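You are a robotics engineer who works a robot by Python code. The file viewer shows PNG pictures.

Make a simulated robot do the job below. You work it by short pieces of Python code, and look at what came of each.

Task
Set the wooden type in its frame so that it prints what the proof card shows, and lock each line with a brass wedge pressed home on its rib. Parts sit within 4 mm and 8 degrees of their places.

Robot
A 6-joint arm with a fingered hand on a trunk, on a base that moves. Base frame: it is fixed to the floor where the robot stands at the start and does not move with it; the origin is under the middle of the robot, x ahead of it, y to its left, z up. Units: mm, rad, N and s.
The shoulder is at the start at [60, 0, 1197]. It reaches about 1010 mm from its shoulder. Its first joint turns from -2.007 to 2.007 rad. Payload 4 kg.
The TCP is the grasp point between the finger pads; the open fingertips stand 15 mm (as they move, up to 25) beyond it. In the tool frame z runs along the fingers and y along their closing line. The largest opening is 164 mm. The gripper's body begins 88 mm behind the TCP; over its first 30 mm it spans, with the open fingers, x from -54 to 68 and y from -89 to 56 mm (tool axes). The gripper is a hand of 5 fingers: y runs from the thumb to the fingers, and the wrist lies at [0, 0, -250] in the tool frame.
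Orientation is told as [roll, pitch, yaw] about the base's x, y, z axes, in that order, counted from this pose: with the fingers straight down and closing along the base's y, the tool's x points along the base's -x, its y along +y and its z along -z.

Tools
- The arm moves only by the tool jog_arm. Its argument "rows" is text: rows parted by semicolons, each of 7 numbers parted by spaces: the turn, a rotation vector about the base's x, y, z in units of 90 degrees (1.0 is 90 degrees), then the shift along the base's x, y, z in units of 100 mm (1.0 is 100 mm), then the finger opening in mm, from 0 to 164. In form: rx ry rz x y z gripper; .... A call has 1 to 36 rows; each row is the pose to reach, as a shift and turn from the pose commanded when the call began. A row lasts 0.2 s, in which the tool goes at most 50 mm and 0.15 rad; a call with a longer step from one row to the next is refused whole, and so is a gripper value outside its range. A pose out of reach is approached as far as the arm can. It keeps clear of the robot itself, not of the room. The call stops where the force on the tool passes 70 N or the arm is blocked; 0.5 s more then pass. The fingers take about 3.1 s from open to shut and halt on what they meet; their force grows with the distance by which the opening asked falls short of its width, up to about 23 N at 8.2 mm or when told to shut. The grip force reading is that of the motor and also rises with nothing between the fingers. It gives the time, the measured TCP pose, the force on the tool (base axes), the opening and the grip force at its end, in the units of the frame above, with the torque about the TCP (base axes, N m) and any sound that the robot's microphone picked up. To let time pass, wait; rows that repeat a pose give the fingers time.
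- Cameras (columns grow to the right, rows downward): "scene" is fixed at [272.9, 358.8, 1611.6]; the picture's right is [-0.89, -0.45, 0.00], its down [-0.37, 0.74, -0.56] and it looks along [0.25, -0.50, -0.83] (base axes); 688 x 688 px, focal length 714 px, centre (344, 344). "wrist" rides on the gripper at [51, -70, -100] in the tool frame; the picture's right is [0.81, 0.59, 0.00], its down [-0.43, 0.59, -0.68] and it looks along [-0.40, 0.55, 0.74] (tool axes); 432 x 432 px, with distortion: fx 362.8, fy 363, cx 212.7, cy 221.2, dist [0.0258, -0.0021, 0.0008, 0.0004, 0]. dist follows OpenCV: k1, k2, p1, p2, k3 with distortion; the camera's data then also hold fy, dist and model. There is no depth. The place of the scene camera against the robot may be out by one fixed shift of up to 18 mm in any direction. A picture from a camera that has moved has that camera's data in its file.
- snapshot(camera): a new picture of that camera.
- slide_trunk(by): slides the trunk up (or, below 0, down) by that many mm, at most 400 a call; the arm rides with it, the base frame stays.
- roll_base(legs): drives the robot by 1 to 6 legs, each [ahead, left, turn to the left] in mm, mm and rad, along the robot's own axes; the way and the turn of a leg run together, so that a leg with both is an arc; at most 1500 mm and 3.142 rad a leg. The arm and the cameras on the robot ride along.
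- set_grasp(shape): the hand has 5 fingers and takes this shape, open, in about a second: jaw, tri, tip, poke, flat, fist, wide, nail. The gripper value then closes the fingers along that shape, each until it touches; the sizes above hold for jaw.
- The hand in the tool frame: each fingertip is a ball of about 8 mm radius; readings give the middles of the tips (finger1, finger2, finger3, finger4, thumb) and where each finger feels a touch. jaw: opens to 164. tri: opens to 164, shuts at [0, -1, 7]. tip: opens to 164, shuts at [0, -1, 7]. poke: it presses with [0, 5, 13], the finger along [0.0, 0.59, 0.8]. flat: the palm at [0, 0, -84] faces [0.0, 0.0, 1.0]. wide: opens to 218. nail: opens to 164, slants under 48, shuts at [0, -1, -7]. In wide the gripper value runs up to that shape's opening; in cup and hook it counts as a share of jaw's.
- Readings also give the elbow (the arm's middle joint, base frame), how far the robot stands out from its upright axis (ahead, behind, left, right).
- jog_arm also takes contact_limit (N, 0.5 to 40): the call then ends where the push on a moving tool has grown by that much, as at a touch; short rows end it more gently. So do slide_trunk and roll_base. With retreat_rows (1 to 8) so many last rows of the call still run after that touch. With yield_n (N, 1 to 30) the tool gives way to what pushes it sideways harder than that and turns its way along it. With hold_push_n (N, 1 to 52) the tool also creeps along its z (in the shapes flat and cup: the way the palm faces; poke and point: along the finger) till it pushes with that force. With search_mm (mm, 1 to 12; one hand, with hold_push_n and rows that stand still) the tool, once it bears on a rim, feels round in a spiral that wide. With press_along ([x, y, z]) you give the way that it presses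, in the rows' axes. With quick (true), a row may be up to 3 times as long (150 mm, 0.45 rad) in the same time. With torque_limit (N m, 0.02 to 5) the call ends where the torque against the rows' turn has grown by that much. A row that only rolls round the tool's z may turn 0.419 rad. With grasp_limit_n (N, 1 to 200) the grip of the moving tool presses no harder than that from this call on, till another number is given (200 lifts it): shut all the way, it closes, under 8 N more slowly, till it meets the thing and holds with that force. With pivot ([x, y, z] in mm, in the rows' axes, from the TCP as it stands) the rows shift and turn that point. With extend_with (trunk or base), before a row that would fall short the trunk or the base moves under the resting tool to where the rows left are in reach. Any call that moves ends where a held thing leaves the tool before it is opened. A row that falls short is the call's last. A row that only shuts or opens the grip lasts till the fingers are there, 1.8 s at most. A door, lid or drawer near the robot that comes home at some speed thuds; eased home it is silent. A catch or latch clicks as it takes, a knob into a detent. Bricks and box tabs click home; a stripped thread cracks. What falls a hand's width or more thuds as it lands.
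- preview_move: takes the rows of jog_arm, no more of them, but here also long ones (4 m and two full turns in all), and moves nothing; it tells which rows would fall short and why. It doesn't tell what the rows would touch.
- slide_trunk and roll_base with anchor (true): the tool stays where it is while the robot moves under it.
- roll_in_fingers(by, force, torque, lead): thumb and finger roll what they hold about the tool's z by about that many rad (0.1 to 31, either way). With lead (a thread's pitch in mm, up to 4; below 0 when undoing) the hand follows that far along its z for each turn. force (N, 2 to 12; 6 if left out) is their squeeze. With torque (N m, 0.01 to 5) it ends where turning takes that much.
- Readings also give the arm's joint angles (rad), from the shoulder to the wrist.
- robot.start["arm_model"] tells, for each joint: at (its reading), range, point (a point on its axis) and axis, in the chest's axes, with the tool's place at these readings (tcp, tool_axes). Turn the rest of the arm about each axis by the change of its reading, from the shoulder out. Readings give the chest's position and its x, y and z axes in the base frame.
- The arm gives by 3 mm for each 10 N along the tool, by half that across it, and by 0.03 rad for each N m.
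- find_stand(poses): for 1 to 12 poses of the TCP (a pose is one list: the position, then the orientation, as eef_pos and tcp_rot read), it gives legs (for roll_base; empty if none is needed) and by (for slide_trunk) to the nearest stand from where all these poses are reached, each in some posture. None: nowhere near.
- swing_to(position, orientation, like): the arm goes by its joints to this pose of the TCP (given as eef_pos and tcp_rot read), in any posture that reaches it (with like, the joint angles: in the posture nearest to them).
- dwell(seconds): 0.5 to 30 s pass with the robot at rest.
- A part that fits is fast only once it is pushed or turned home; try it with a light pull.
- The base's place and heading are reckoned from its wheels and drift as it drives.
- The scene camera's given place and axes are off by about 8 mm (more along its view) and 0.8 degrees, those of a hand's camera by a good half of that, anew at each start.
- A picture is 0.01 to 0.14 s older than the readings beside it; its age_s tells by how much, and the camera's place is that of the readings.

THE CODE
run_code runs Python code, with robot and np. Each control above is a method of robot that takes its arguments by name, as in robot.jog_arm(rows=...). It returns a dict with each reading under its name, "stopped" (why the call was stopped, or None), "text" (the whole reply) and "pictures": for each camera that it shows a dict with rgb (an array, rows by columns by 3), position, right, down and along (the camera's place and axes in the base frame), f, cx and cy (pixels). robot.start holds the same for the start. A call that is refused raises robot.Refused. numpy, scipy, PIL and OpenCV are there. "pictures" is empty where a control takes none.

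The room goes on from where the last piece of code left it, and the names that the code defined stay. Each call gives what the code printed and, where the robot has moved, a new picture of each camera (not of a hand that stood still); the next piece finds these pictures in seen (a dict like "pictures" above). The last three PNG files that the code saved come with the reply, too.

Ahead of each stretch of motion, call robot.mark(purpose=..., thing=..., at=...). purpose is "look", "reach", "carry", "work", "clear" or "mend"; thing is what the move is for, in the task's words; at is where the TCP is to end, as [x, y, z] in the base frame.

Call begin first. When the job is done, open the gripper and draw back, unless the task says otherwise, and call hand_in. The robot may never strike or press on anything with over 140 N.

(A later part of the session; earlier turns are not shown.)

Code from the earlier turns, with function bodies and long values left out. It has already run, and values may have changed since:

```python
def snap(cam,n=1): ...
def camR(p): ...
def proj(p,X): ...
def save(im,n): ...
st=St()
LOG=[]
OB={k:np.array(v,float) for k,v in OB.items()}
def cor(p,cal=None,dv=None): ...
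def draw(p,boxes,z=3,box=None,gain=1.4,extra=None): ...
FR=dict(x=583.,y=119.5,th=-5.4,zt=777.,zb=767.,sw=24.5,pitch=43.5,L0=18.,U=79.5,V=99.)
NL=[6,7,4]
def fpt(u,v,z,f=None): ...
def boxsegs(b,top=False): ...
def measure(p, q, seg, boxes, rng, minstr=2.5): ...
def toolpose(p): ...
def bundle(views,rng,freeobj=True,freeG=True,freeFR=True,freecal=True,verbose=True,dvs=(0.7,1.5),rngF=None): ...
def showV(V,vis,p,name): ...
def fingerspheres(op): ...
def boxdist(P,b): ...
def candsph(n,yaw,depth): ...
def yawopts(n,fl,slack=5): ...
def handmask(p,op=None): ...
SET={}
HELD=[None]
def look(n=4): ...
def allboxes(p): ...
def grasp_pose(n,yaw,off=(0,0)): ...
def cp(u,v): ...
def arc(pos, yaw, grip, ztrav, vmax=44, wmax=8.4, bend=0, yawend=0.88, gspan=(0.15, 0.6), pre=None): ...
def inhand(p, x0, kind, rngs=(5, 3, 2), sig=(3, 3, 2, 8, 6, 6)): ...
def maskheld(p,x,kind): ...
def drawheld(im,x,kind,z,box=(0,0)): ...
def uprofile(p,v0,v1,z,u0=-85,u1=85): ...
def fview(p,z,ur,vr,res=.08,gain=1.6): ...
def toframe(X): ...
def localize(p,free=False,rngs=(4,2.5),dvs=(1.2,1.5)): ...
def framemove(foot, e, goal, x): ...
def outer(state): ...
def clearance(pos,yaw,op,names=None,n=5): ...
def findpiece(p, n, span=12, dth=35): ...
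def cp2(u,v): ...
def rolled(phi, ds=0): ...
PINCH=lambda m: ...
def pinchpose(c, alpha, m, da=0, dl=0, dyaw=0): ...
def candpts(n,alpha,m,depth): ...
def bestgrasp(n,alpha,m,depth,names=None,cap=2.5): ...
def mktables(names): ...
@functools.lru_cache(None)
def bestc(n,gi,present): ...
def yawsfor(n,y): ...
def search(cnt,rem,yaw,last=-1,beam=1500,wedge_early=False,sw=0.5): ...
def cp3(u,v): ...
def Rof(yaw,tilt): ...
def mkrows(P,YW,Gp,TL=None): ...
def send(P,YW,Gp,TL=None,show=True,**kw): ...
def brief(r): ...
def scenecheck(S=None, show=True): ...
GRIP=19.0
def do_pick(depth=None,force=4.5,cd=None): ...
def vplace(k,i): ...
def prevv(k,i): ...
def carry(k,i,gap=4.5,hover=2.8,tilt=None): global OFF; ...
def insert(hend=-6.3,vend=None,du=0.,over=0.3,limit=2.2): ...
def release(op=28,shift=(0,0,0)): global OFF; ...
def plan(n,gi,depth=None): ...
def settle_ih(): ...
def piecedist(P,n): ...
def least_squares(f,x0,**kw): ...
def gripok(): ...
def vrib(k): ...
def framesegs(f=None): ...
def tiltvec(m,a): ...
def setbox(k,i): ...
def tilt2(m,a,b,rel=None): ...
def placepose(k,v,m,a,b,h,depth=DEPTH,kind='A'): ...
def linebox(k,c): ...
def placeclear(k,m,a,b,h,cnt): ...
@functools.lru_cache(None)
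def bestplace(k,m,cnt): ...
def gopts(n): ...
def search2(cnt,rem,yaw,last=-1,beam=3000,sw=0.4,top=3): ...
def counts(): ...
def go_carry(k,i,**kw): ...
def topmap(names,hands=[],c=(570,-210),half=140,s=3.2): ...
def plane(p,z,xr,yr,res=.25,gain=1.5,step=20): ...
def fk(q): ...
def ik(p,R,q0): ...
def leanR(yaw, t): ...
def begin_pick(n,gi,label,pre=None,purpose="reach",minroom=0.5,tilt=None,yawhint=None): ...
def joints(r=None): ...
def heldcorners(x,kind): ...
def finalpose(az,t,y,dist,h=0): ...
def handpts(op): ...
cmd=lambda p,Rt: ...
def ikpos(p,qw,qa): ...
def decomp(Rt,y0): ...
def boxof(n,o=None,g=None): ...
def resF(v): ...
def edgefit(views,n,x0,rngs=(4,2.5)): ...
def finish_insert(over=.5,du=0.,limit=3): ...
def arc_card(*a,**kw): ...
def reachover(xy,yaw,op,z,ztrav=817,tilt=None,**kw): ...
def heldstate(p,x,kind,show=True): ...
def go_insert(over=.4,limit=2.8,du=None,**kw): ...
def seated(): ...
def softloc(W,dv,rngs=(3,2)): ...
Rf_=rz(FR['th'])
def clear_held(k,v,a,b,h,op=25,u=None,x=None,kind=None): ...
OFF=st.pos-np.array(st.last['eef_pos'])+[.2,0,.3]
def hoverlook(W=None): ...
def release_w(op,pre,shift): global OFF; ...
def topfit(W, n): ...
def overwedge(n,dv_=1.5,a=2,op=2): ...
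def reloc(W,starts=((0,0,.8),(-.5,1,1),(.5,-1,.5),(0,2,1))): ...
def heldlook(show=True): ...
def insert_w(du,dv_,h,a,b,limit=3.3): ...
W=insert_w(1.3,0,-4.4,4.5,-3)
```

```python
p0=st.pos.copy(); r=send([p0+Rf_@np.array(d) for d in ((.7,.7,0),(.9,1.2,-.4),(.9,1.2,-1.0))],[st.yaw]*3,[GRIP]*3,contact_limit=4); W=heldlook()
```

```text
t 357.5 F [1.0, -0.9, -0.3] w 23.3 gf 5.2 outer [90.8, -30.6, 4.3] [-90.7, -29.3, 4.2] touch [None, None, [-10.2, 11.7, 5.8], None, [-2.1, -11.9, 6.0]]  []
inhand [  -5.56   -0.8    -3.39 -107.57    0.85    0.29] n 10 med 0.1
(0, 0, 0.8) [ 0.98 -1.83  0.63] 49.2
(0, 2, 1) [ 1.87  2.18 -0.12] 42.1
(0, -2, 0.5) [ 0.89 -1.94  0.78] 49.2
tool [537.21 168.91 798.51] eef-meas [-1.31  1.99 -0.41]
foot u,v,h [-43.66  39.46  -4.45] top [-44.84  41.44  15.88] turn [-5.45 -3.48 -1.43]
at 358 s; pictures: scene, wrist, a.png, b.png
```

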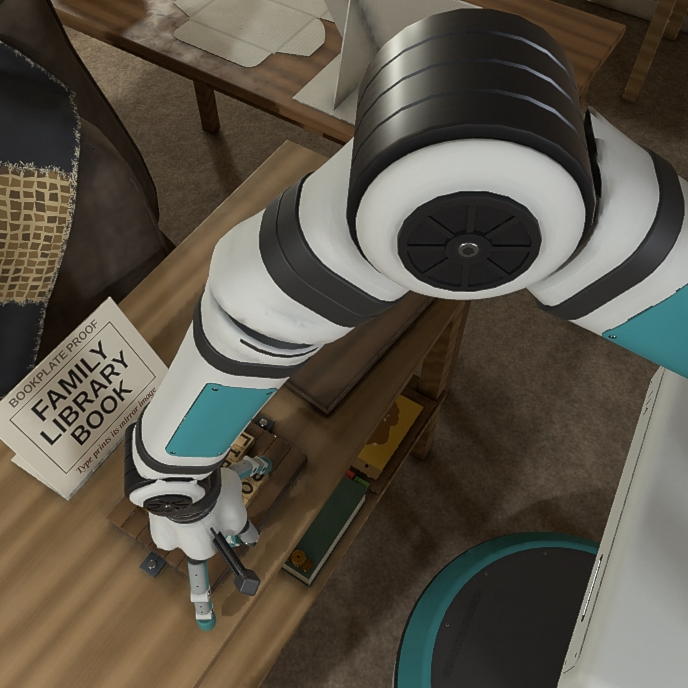

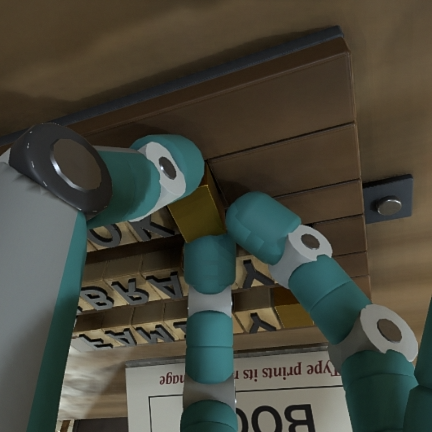

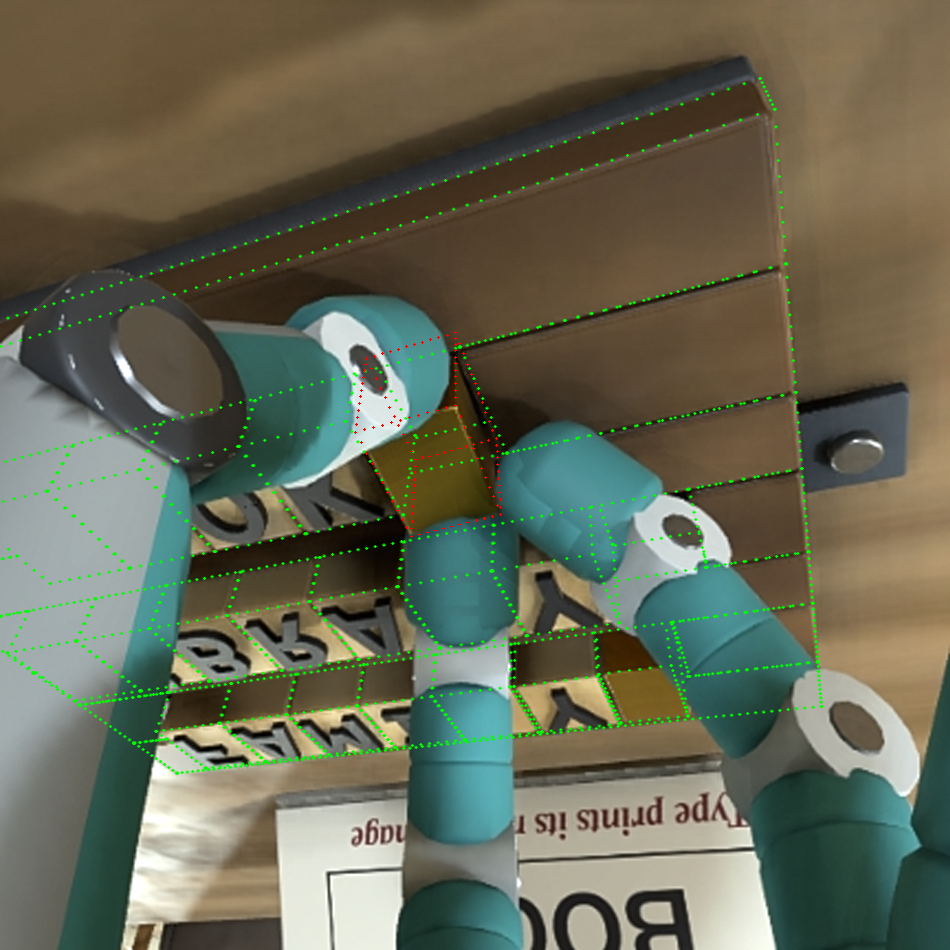

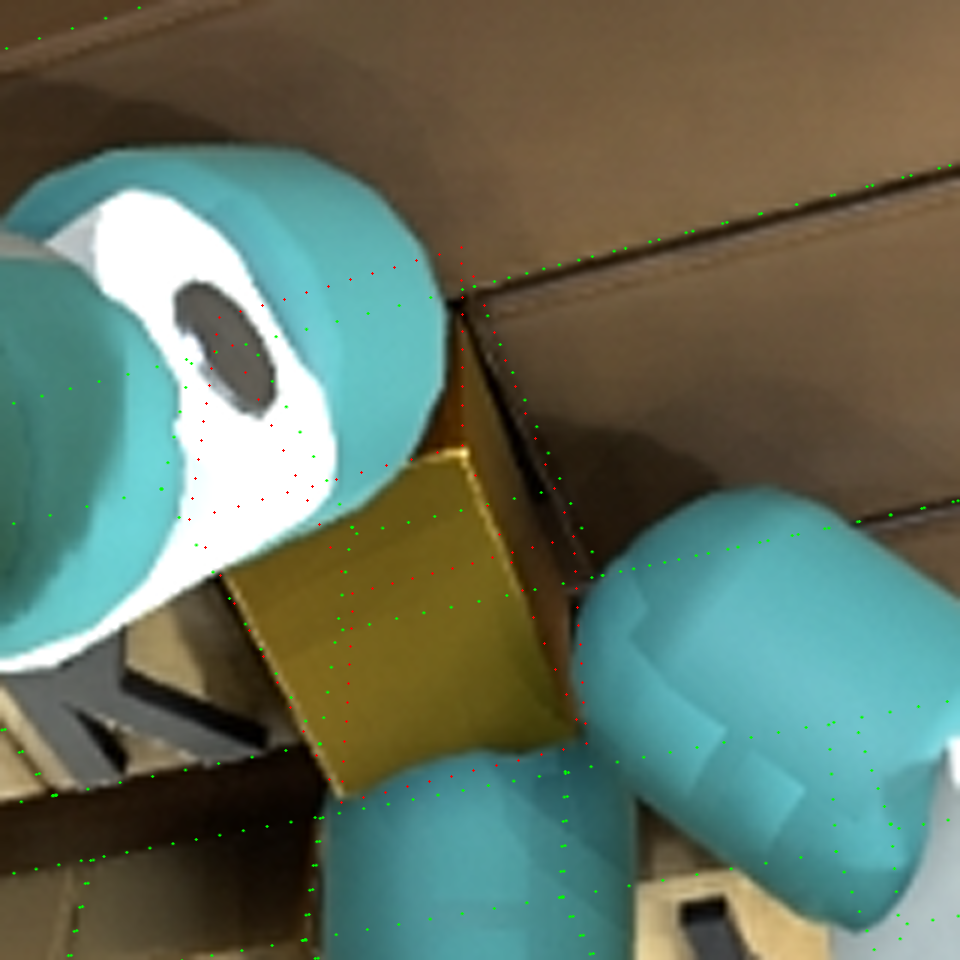

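```python
def release_w(op,pre,shift):
    global OFF
    j=st.job; n=j['n']; k=j['k']; T,R=toolpose(st.W); p0=st.pos.copy(); a=Rf_@np.array(pre,float); b=a+Rf_@np.array(shift,float)
    robot.mark(purpose="carry",thing=j['label'],at=(T+b).tolist())
    r=send([p0+a,p0+a,p0+(a+b)/2,p0+b,p0+b],[st.yaw]*5,[GRIP,GRIP,op,op,op]); print('heard',r.get('heard'))
    HELD[0]=None; SET[n]=(k,NL[k]); OB[n]=np.r_[fpt((1-k)*44,vrib(k),0)[:2],FR['th']]
    W=look(6); W['objs']=[m for m in W['objs'] if m!=n]; reloc(W,((0,0,.8),(0,2,1),(0,-2,.5))); st.W=W; OFF=st.pos-toolpose(W)[0]
    save(draw(W,allboxes(W)+[boxof(n)],6,(130,110,290,270),gain=1.8),'b.png'); return W
W=release_w(31,(0,.5,0),(-1.2,0,.3)); xw=topfit(W,'W3')
```

```text
t 359.8 F [-0.9, 0.8, -0.3] w 32.5 gf 0.1 outer [110.8, -35.5, -9.0] [-111.4, -35.8, -8.8] touch None  []
heard None
(0, 0, 0.8) [0.65 0.29 0.76] 56.3
(0, 2, 1) [0.87 0.28 0.61] 60.8
(0, -2, 0.5) [0.1  0.24 1.22] 52.6
tool [536.68 169.69 797.94] eef-meas [-1.68  1.71 -0.04]
W3 u,v [-43.81  40.12] turn 0.6 high by 0.22 8
at 360 s; pictures: scene, wrist, b.png
```

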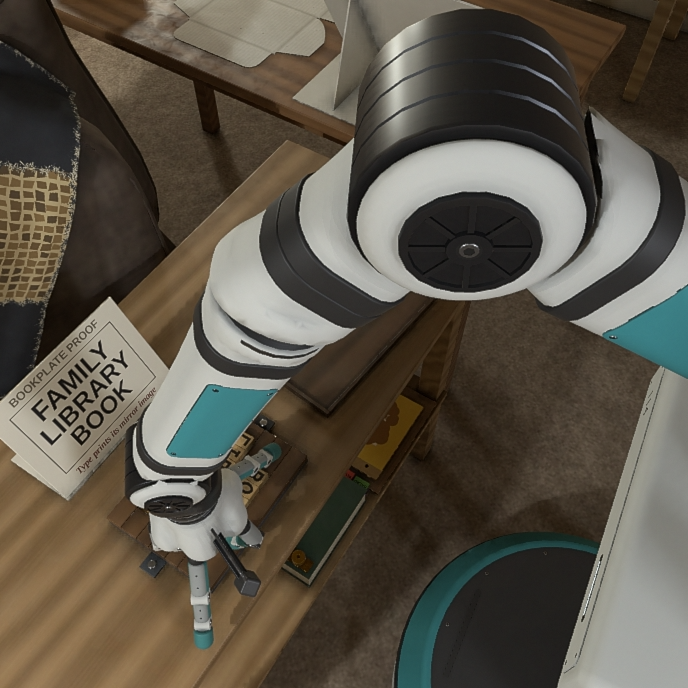

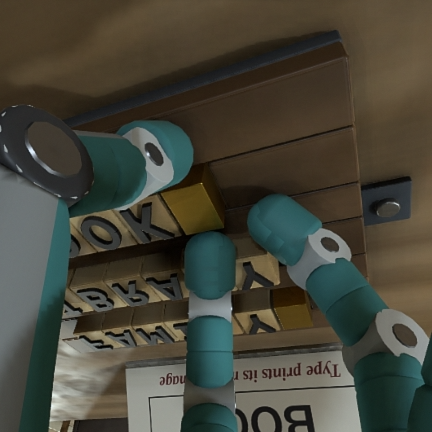

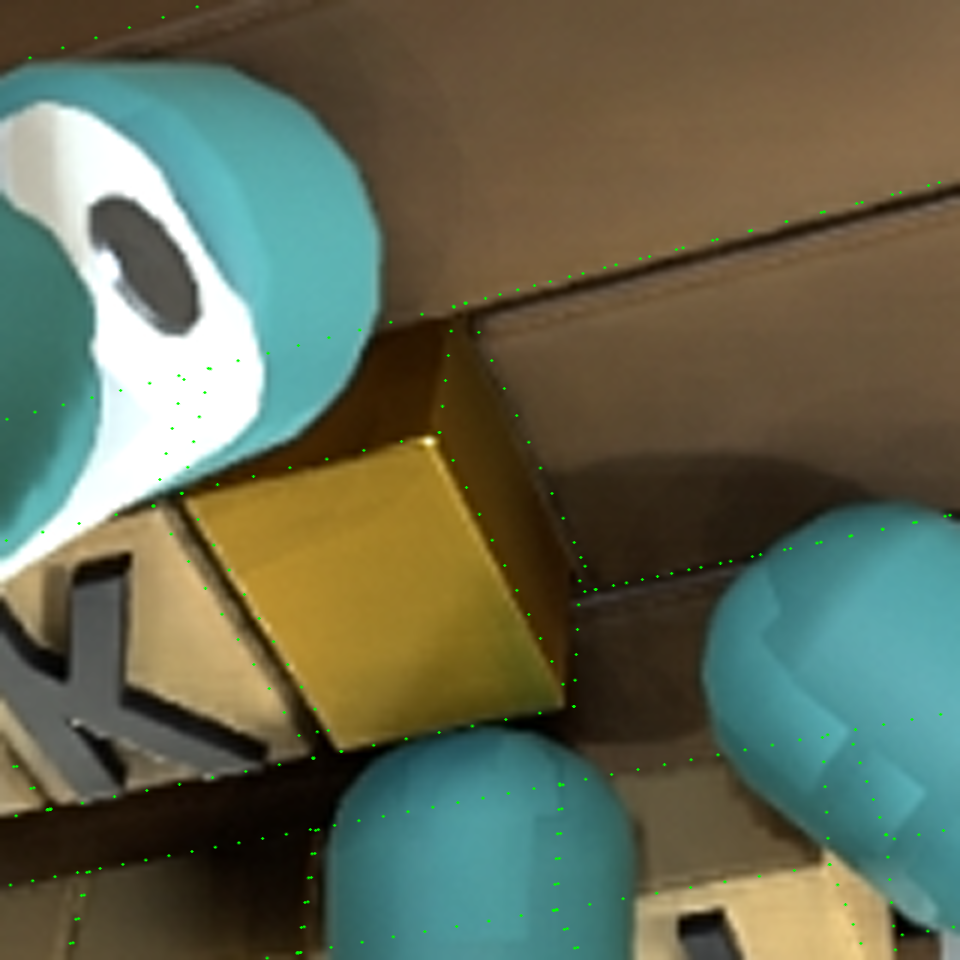

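```python
def overwedge(n,dv_=1.5,a=2,op=3,above=4):
    k=SET[n][0]; T,R=toolpose(st.W); top=boxof(n)[6]; tl=Rof(st.yaw,np.zeros(3)).T@(Rf_@np.array([-a,0,0.]))
    goal=fpt((1-k)*44,vrib(k)+dv_,top+11+above); d=goal-T; p0=st.pos.copy(); t0=st.tilt.copy(); g0=st.grip
    robot.mark(purpose="work",thing="brass wedge",at=(goal-[0,0,above]).tolist())
    P=[p0+[0,0,5],p0+[0,0,d[2]-2]]+[p0+d*[f,f,1]+[0,0,z] for f,z in ((.3,1),(.7,1),(1,.5),(1,0))]
    TL=[t0,t0]+[t0+(tl-t0)*f for f in (.3,.65,.9,1)]
    return send(P,[st.yaw]*6,[g0,g0,20,10,op,op],TL)
def press(F=18,nrows=12):
    e0=np.array(st.last['eef_pos']); c0=st.pos-e0
    r=robot.jog_arm(rows='; '.join(['0 0 0 0 0 0 %g'%st.grip]*nrows),hold_push_n=F); st.last=r; LOG.append(r)
    e1=np.array(r['eef_pos']); print('force',r['force'],r.get('mean force'),'touch',r.get('touch'),'sank',np.round(e0-e1,1),'heard',r.get('heard'),r['stopped'],r['fingertips'])
    st.pos=e1+c0-[0,0,.5*r['force'][2]]; return r
OB['W3']=np.r_[xw[:2],FR['th']]
r=overwedge('W3'); print('heard',r.get('heard'),r['fingertips'])
r=press()
```

```text
t 361.5 F [0.8, -0.2, 0.4] w 0.0 gf 1.4 outer [110.8, -35.5, -9.0] [-111.4, -35.8, -8.8] touch None  []
heard None [[110.8, -35.5, -9.0], [7.6, 6.5, 9.3], [-7.8, 7.7, 9.6], [-111.4, -35.8, -8.8], [0.5, -7.6, 7.4]]
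force [0.1, -1.0, 17.6] [-0.33, -0.62, 16.51] touch [None, None, [-2.1, 2.7, 13.4], None, None] sank [-0.6 -0.5  2.6] heard snap None [[90.6, -28.7, 4.1], [4.9, 1.5, 10.1], [-5.3, 2.9, 9.8], [-91.6, -30.1, 4.1], [0.1, -6.9, 7.4]]
at 364 s; pictures: scene, wrist
```

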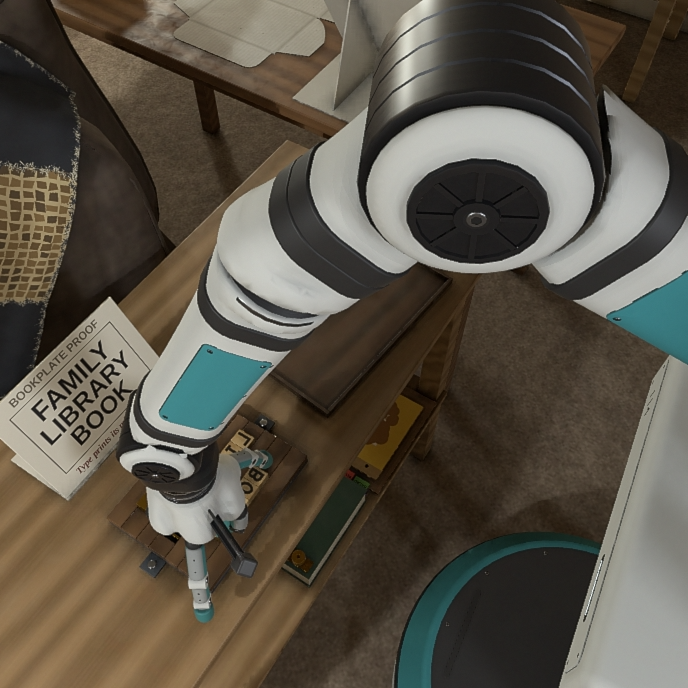

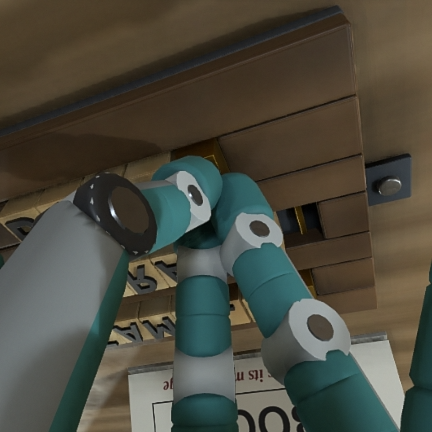

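```python
OFF=st.pos-np.array(st.last['eef_pos'])+[0,0,.5*st.last['force'][2]]+[-.5,.5,-1]; print(OFF)
W=begin_pick('W2',0,'brass wedge'); print(st.pos-np.array(st.last['eef_pos']))
S=snap('scene',5); save(draw(S,[],7,(120,440,260,580),gain=1.6),'c.png')
```

```text
[-2.21  0.67  3.79]
W2 plan (array([ 0.,  0.,  0., 31.]), np.float64(3.0), np.float64(94.2), np.float64(76.7)) yaw -30
rows 17 card 109
t 367.9 F [0.2, -0.3, 0.3] w 30.6 gf 0.2 outer [112.6, -37.4, -10.9] [-111.8, -37.4, -10.8] touch None  []
n 5 med [0.03]
dv [0.97 0.53 0.93] [ 0.35 -0.02  0.01] tool [ 570.6  -294.02  812.12] [  0.19   0.06 -30.1 ] cmd-meas [-0.31  1.18  2.48]
W2 shift [-1.67 -0.89  0.04] eef-meas [0.57 0.65 0.37]
[0.09 1.06 2.9 ]
at 368 s; pictures: scene, wrist, a.png, b.png, c.png
```

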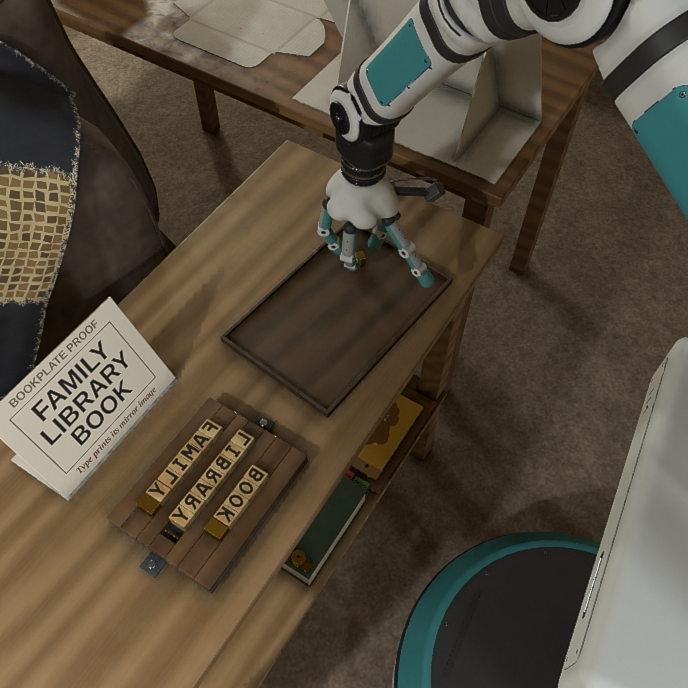

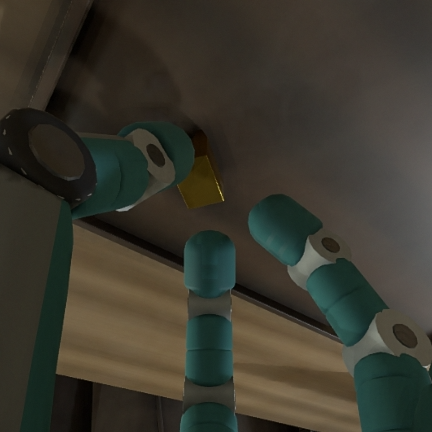

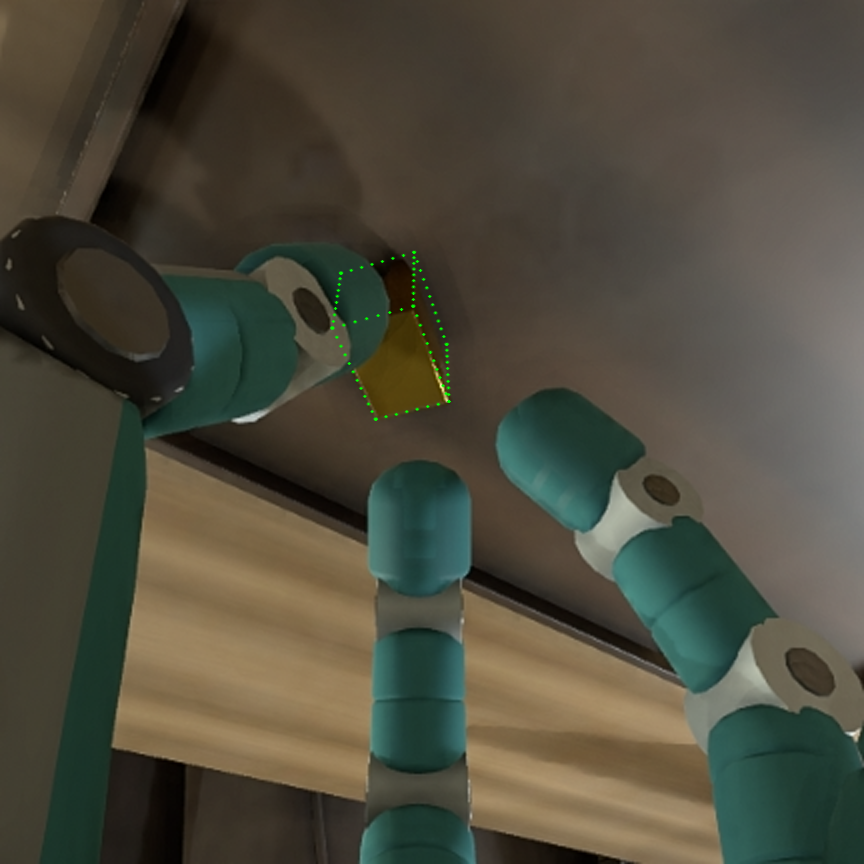

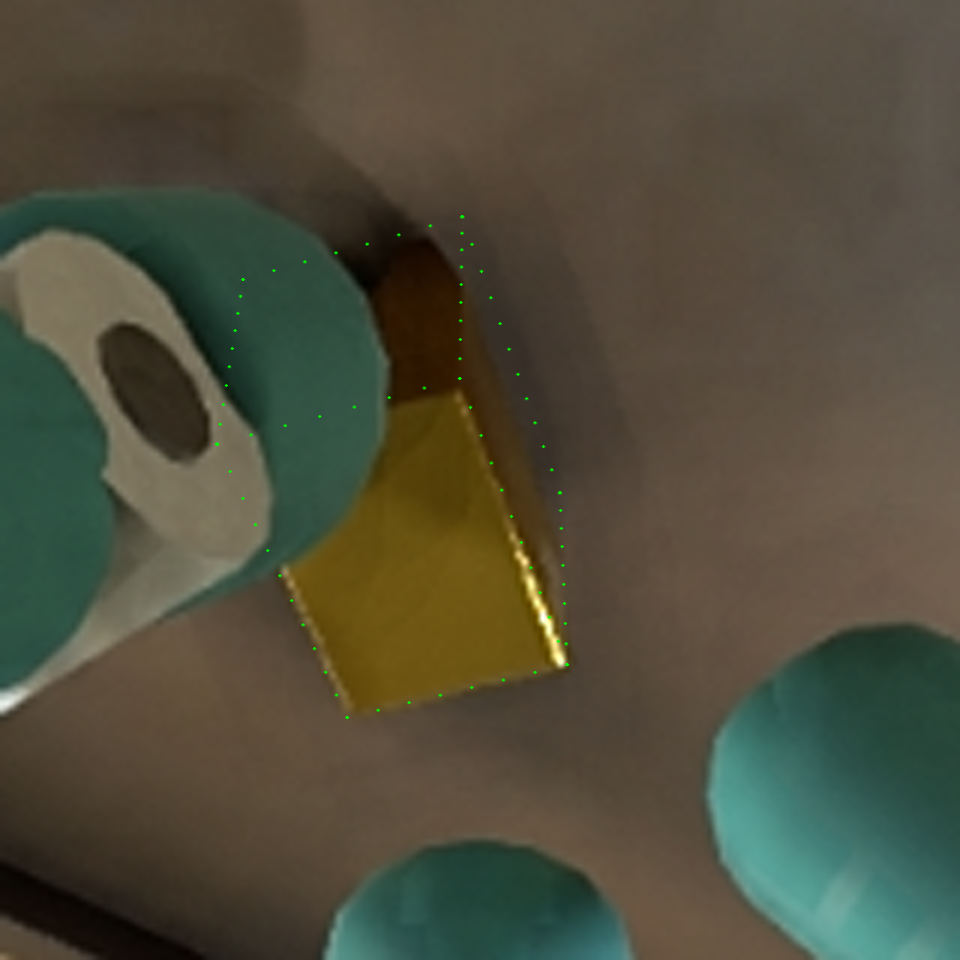

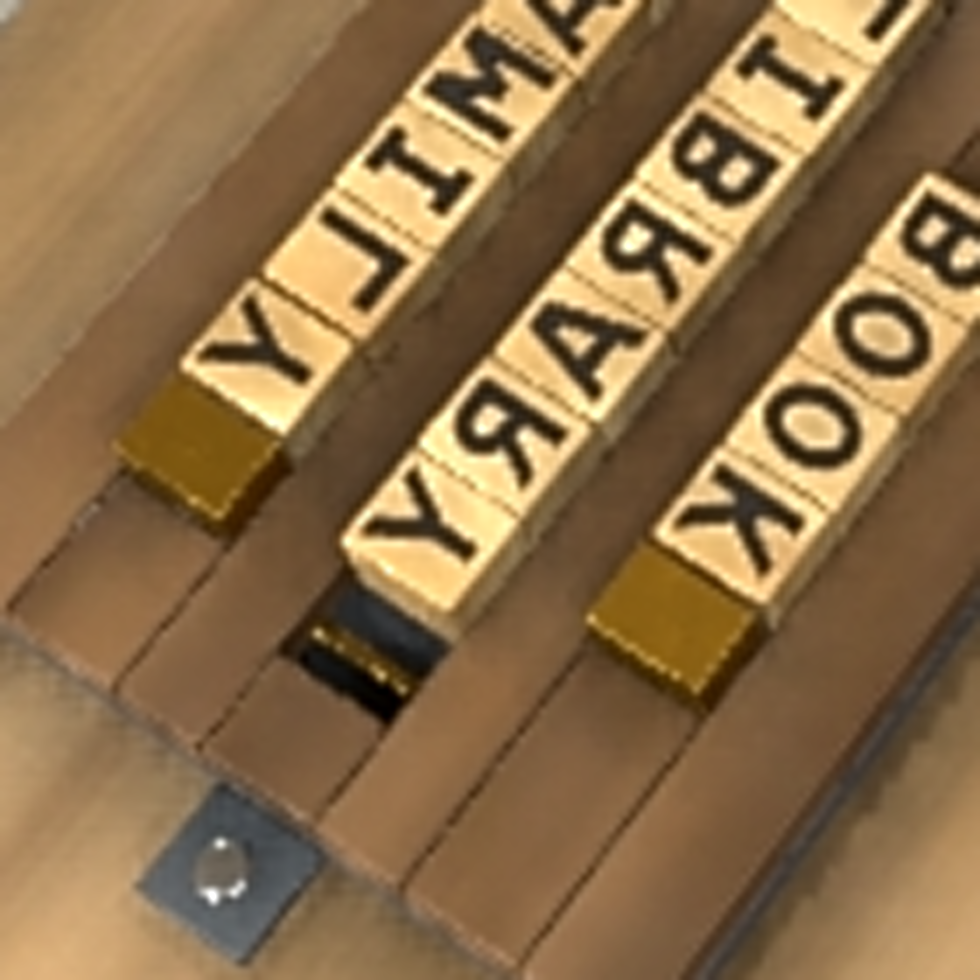

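```python
W=do_pick(depth=4.0,force=5.5,cd=(1.0,0,0))
if W is not None and gripok():
    settle_ih(); st.job['v']=vrib(1)+1.8; W=go_carry(1,7)
```

```text
t 369.9 F [0.6, 0.7, -0.9] w 30.6 gf 0.0 outer [112.6, -37.4, -10.9] [-111.8, -37.4, -10.8] touch None  []
t 371.4 F [-0.5, 0.4, -0.1] w 25.6 gf 5.2 outer [101.2, -32.8, -1.4] [-96.9, -31.8, 1.4] touch [None, None, [-8.9, 10.2, 5.6], None, [-2.2, -13.1, 5.5]]  []
inhand [-4.87 -1.26 -4.19 70.7  -0.81  1.81] n 15 med 0.28
expected [-5.6 -1.  -4.8 72.   0.   0. ]
nothing to fix the view by
place (0.825, (5, -3, -4), (0.7, 1.5, 3.3, 15.2))
rows 22 card 93
t 376.9 F [-0.3, 0.1, -0.7] w 23.7 gf 5.6 outer [101.7, -32.5, -0.1] [-92.7, -30.3, 5.2] touch [None, None, [-9.3, 10.4, 6.3], None, [-2.6, -13.7, 6.4]]  []
inhand [-5.1  -0.62 -3.59 72.62 -0.38  0.07] n 11 med 0.29
(0, 0, 0.8) [ 1.31 -0.22  0.95] 25.2
(0, 2, 1) [ 1.3  -0.16  0.93] 25.4
(0, -2, 0.5) [ 1.09 -1.73  1.  ] 22.5
tool [583.5  195.65 806.06] eef-meas [-0.1   0.65 -1.46]
foot u,v,h [-0.13 71.5   3.25] top [-1.18 73.35 23.61] turn [-5.3  -2.74  2.27]
at 377 s; pictures: scene, wrist, a.png, b.png
```

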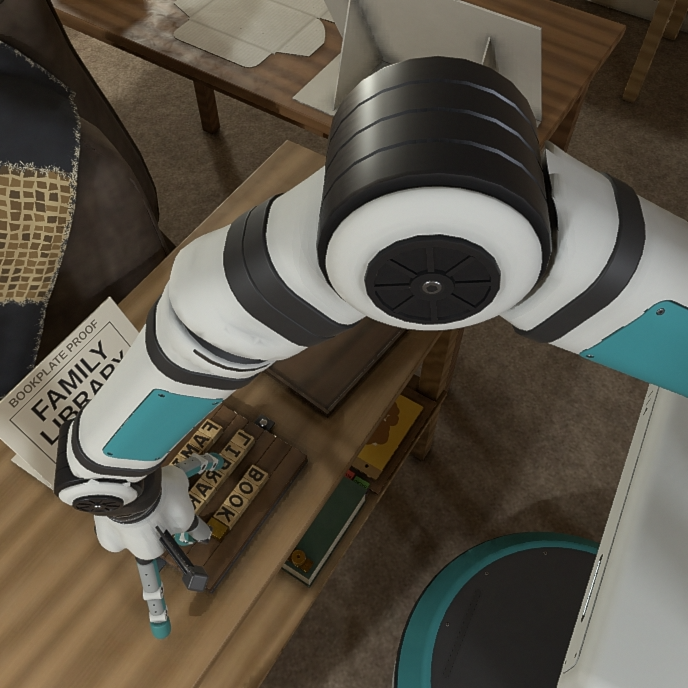

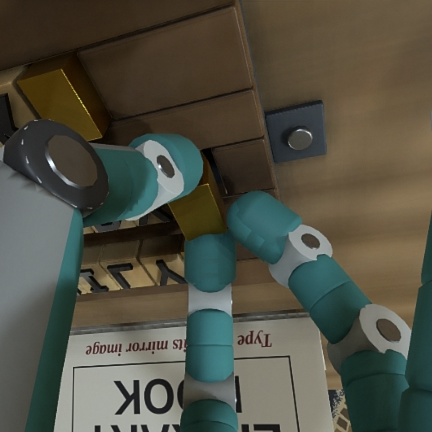

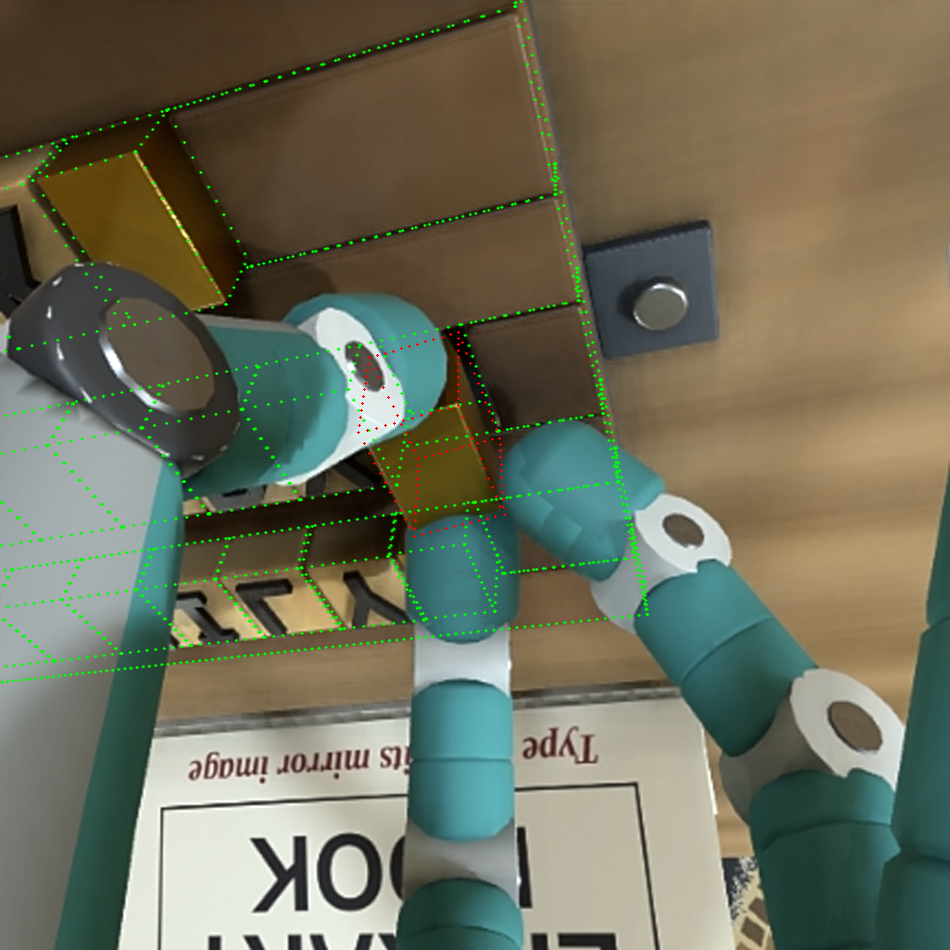

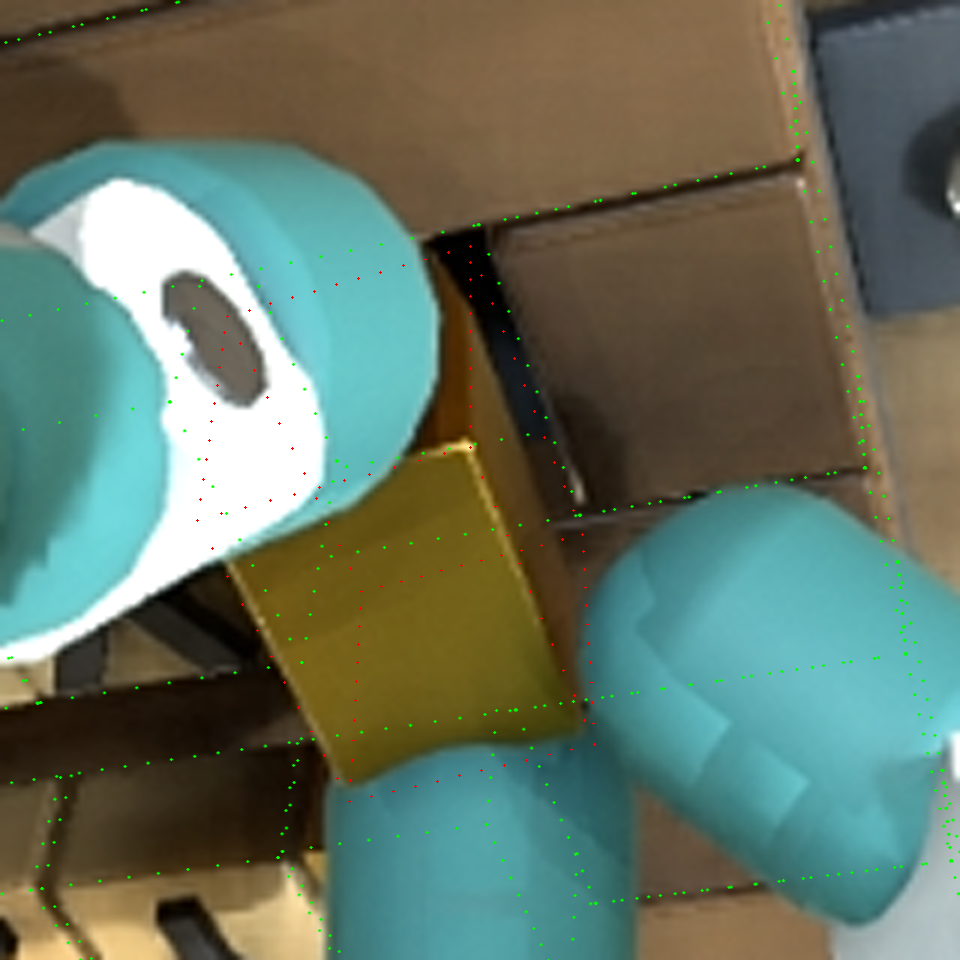

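```python
print(clear_held(1,70.4,5,-3,-4.4))
W=insert_w(1.0,.3,-4.6,5,-2.5)
```

```text
([23.9, 0.8, 11.3], [1.8, 4.6, 2.1], 1.9, 13.8, -3.1)
t 378.6 F [0.5, -0.2, -0.1] w 21.9 gf 5.2 outer [101.7, -32.5, -0.1] [-92.7, -30.3, 5.2] touch [None, None, [-7.9, 10.3, 6.2], None, [-2.0, -13.3, 6.6]]  []
inhand [-3.96 -2.57 -3.52 73.68  0.08 -0.07] n 9 med 0.11
(0, 0, 0.8) [0.98 0.11 1.09] 24.9
(0, 2, 1) [0.99 0.17 1.06] 25.9
(0, -2, 0.5) [ 0.85 -1.57  0.86] 24.6
tool [585.46 195.1  798.85] eef-meas [-0.16  0.   -1.05]
foot u,v,h [-0.53 71.69 -4.17] top [-1.54 73.48 16.19] turn [-5.09 -2.75  1.17]
at 379 s; pictures: scene, wrist, a.png, b.png
```

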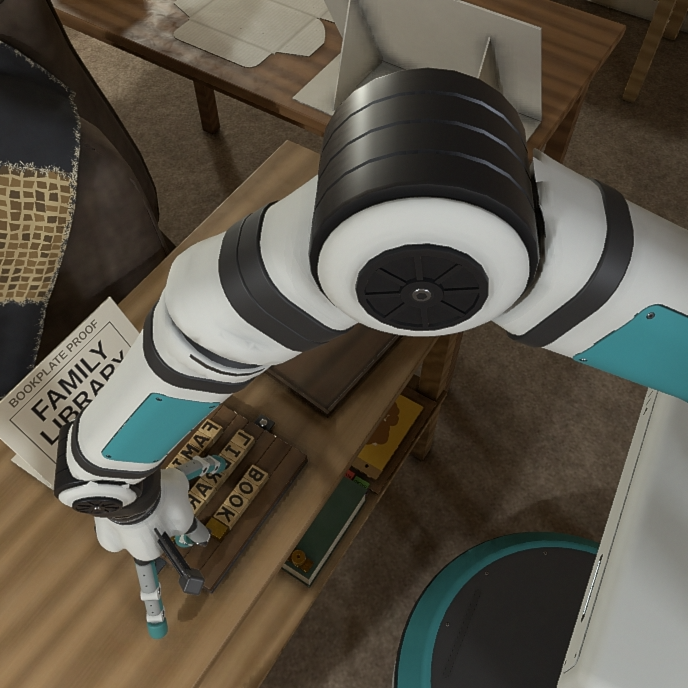

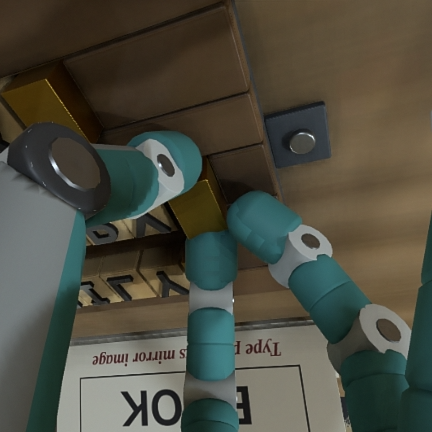

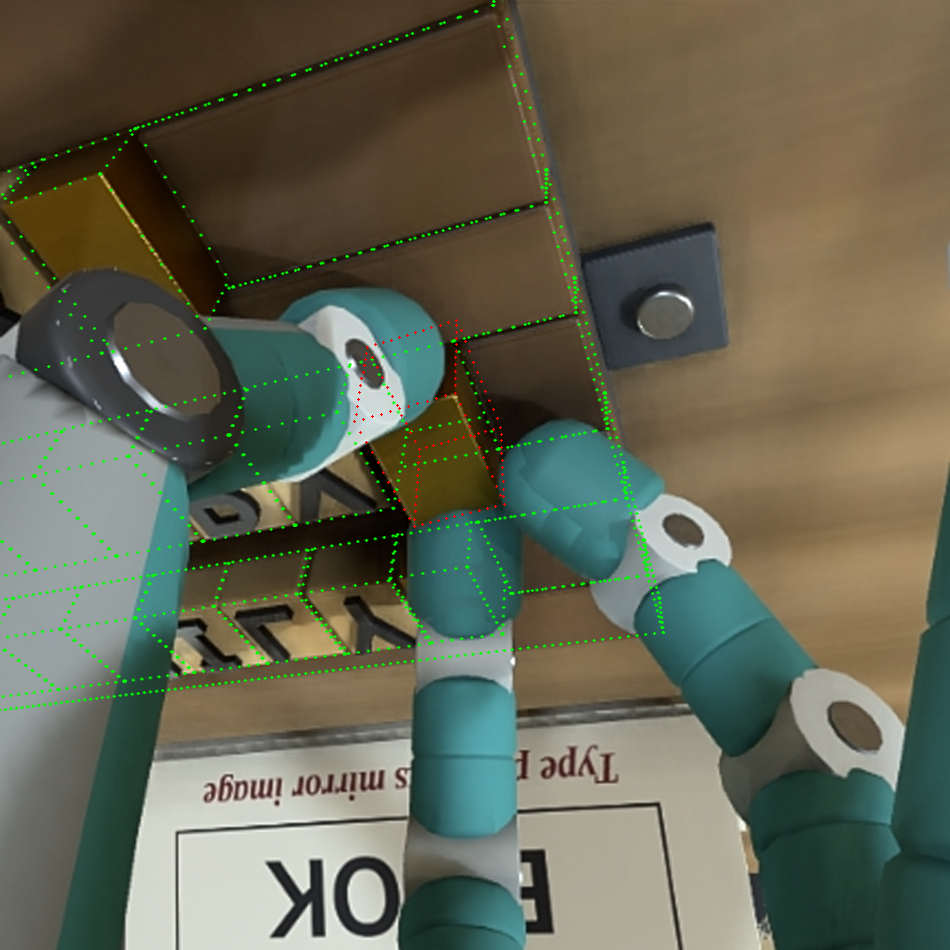

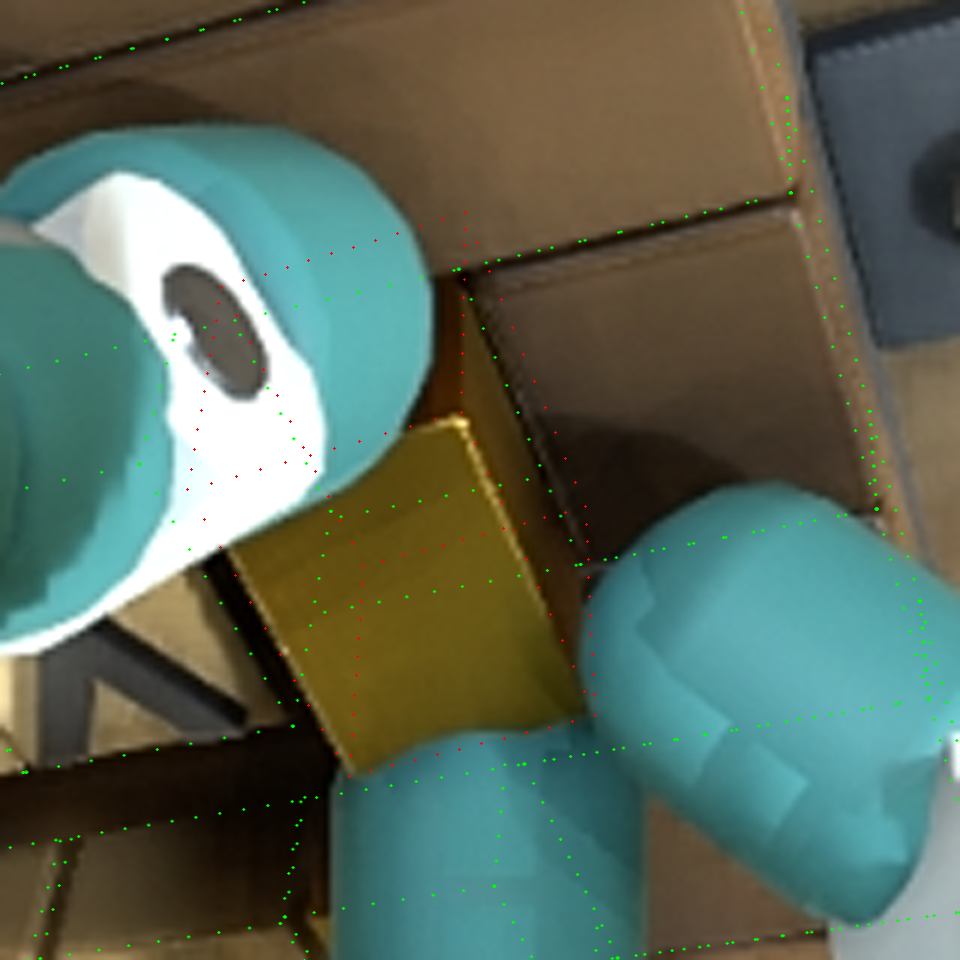

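```python
W=release_w(31,(0,-1.2,-.2),(-1.4,0,.3)); xw=topfit(W,'W2')
```

```text
t 380.9 F [-0.2, -0.3, 0.0] w 31.0 gf 0.1 outer [107.8, -34.8, -7.9] [-112.1, -37.0, -9.7] touch None  []
heard None
(0, 0, 0.8) [ 0.72 -0.32  0.28] 24.2
(0, 2, 1) [0.72 0.63 0.49] 31.0
(0, -2, 0.5) [ 0.71 -0.5   0.22] 23.3
tool [584.39 193.47 798.26] eef-meas [-0.59  0.83 -1.56]
W2 u,v [ 0.11 70.21] turn 0.9 high by -0.27 8
at 381 s; pictures: scene, wrist, b.png
```

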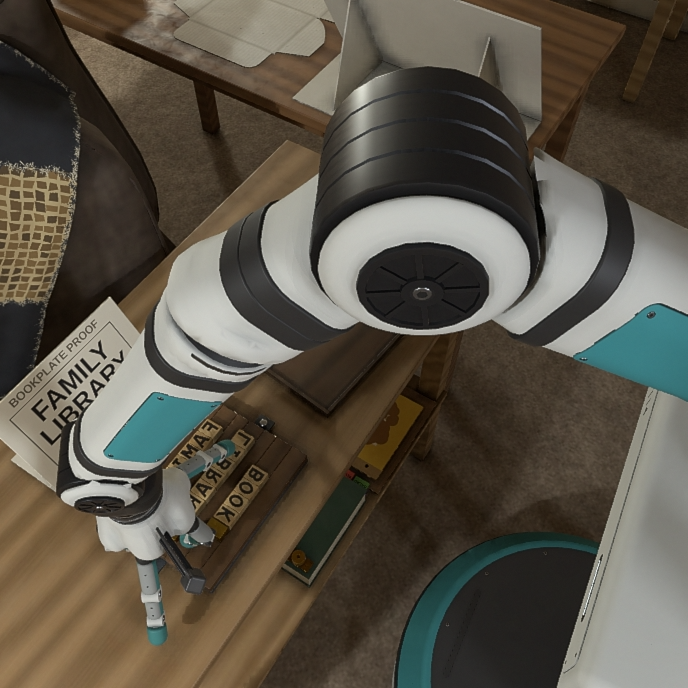

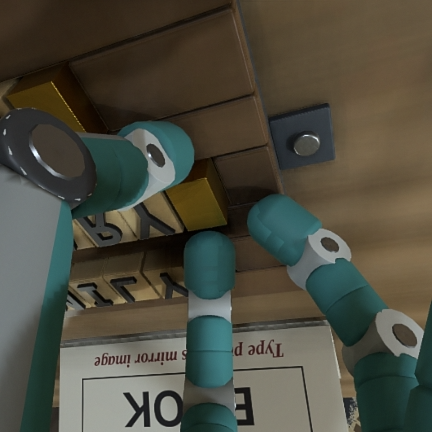

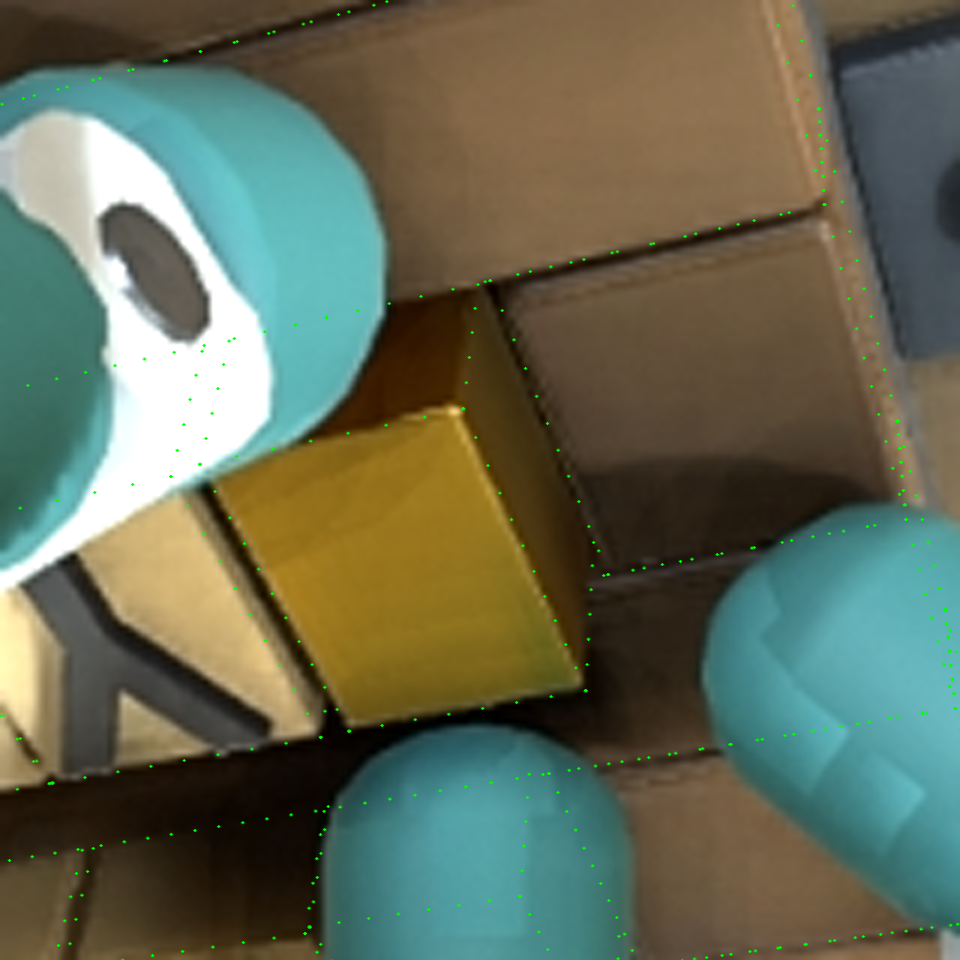

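```python
OB['W2']=np.r_[xw[:2],FR['th']]
r=overwedge('W2',above=3.5); print('heard',r.get('heard'),r['fingertips'])
r=press(18,10)
```

```text
t 382.6 F [0.0, -0.2, -0.4] w 0.0 gf 3.0 outer [111.0, -35.8, -9.5] [-113.0, -35.8, -11.1] touch None  []
heard None [[111.0, -35.8, -9.5], [7.0, 7.3, 9.1], [-7.4, 8.6, 8.3], [-113.0, -35.8, -11.1], [0.6, -5.6, 6.7]]
force [0.4, 1.4, 16.2] [-0.26, 2.1, 15.88] touch [None, [3.3, 5.0, 14.2], None, None, None] sank [-1.5  0.1  4.2] heard snap None [[91.4, -29.3, 4.5], [6.5, 3.4, 9.0], [-7.1, 5.8, 9.0], [-91.5, -29.4, 3.8], [-0.1, -4.9, 6.9]]
at 385 s; pictures: scene, wrist
```

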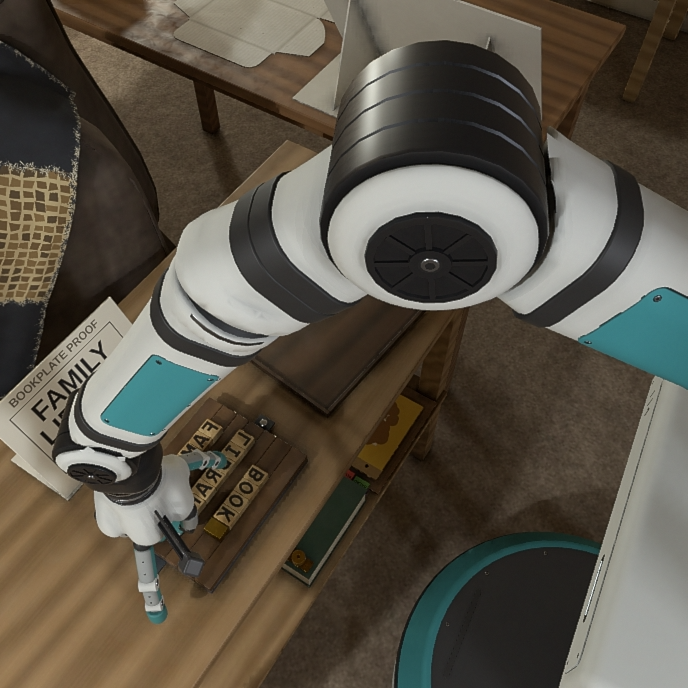

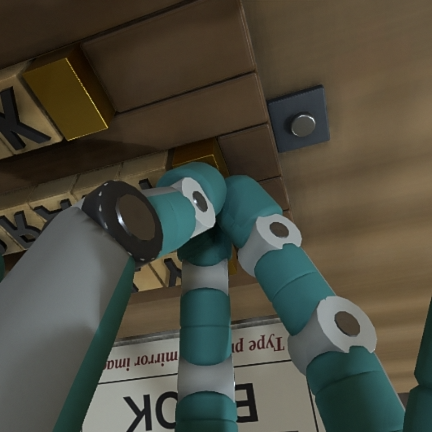

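```python
T=np.array(st.last['eef_pos']); goal=np.array([485,165,915.]); d=goal-T; p0=st.pos.copy(); t0=st.tilt.copy()
robot.mark(purpose="clear",thing="brass wedge",at=goal.tolist())
fz=[.06,.17,.33,.5,.66,.8,.9,.96,1,1,1,1]; fx=[0,0,.03,.12,.28,.47,.66,.82,.93,.98,1,1]; gp=[3,3,14,25,36,47,58,69,80,91,102,110]
r=send([p0+[d[0]*a,d[1]*a,(d[2]+9)*b] for a,b in zip(fx,fz)],[st.yaw]*12,gp,[t0*(1-a) for a in fx]); print(r.get('heard'))
W=look(8); reloc(W,((0,0,.8),(0,2,1),(0,-2,.5),(2,0,0),(-2,0,0)))
save(draw(W,[],2.3,gain=1.5),'a.png'); save(fview(W,FR['zb']+22.5,(-75,75),(-100,100),res=.2,gain=1.3),'b.png'); save(draw(W,allboxes(W),2.3),'c.png')
```

```text
t 388.7 F [0.6, -0.1, 0.4] w 110.1 gf 0.0 outer [113.0, -36.3, -11.4] [-112.6, -37.0, -11.3] touch None  []
None
(0, 0, 0.8) [-0.39  0.07  0.69] 193.2
(0, 2, 1) [-0.39  0.05  0.7 ] 193.0
(0, -2, 0.5) [-0.45 -0.2   0.69] 191.5
(2, 0, 0) [-0.39  0.07  0.69] 193.0
(-2, 0, 0) [-0.38  0.03  0.65] 193.6
tool [484.14 163.94 917.1 ] eef-meas [-0.84  0.96 -1.1 ]
at 389 s; pictures: scene, wrist, a.png, b.png, c.png
```

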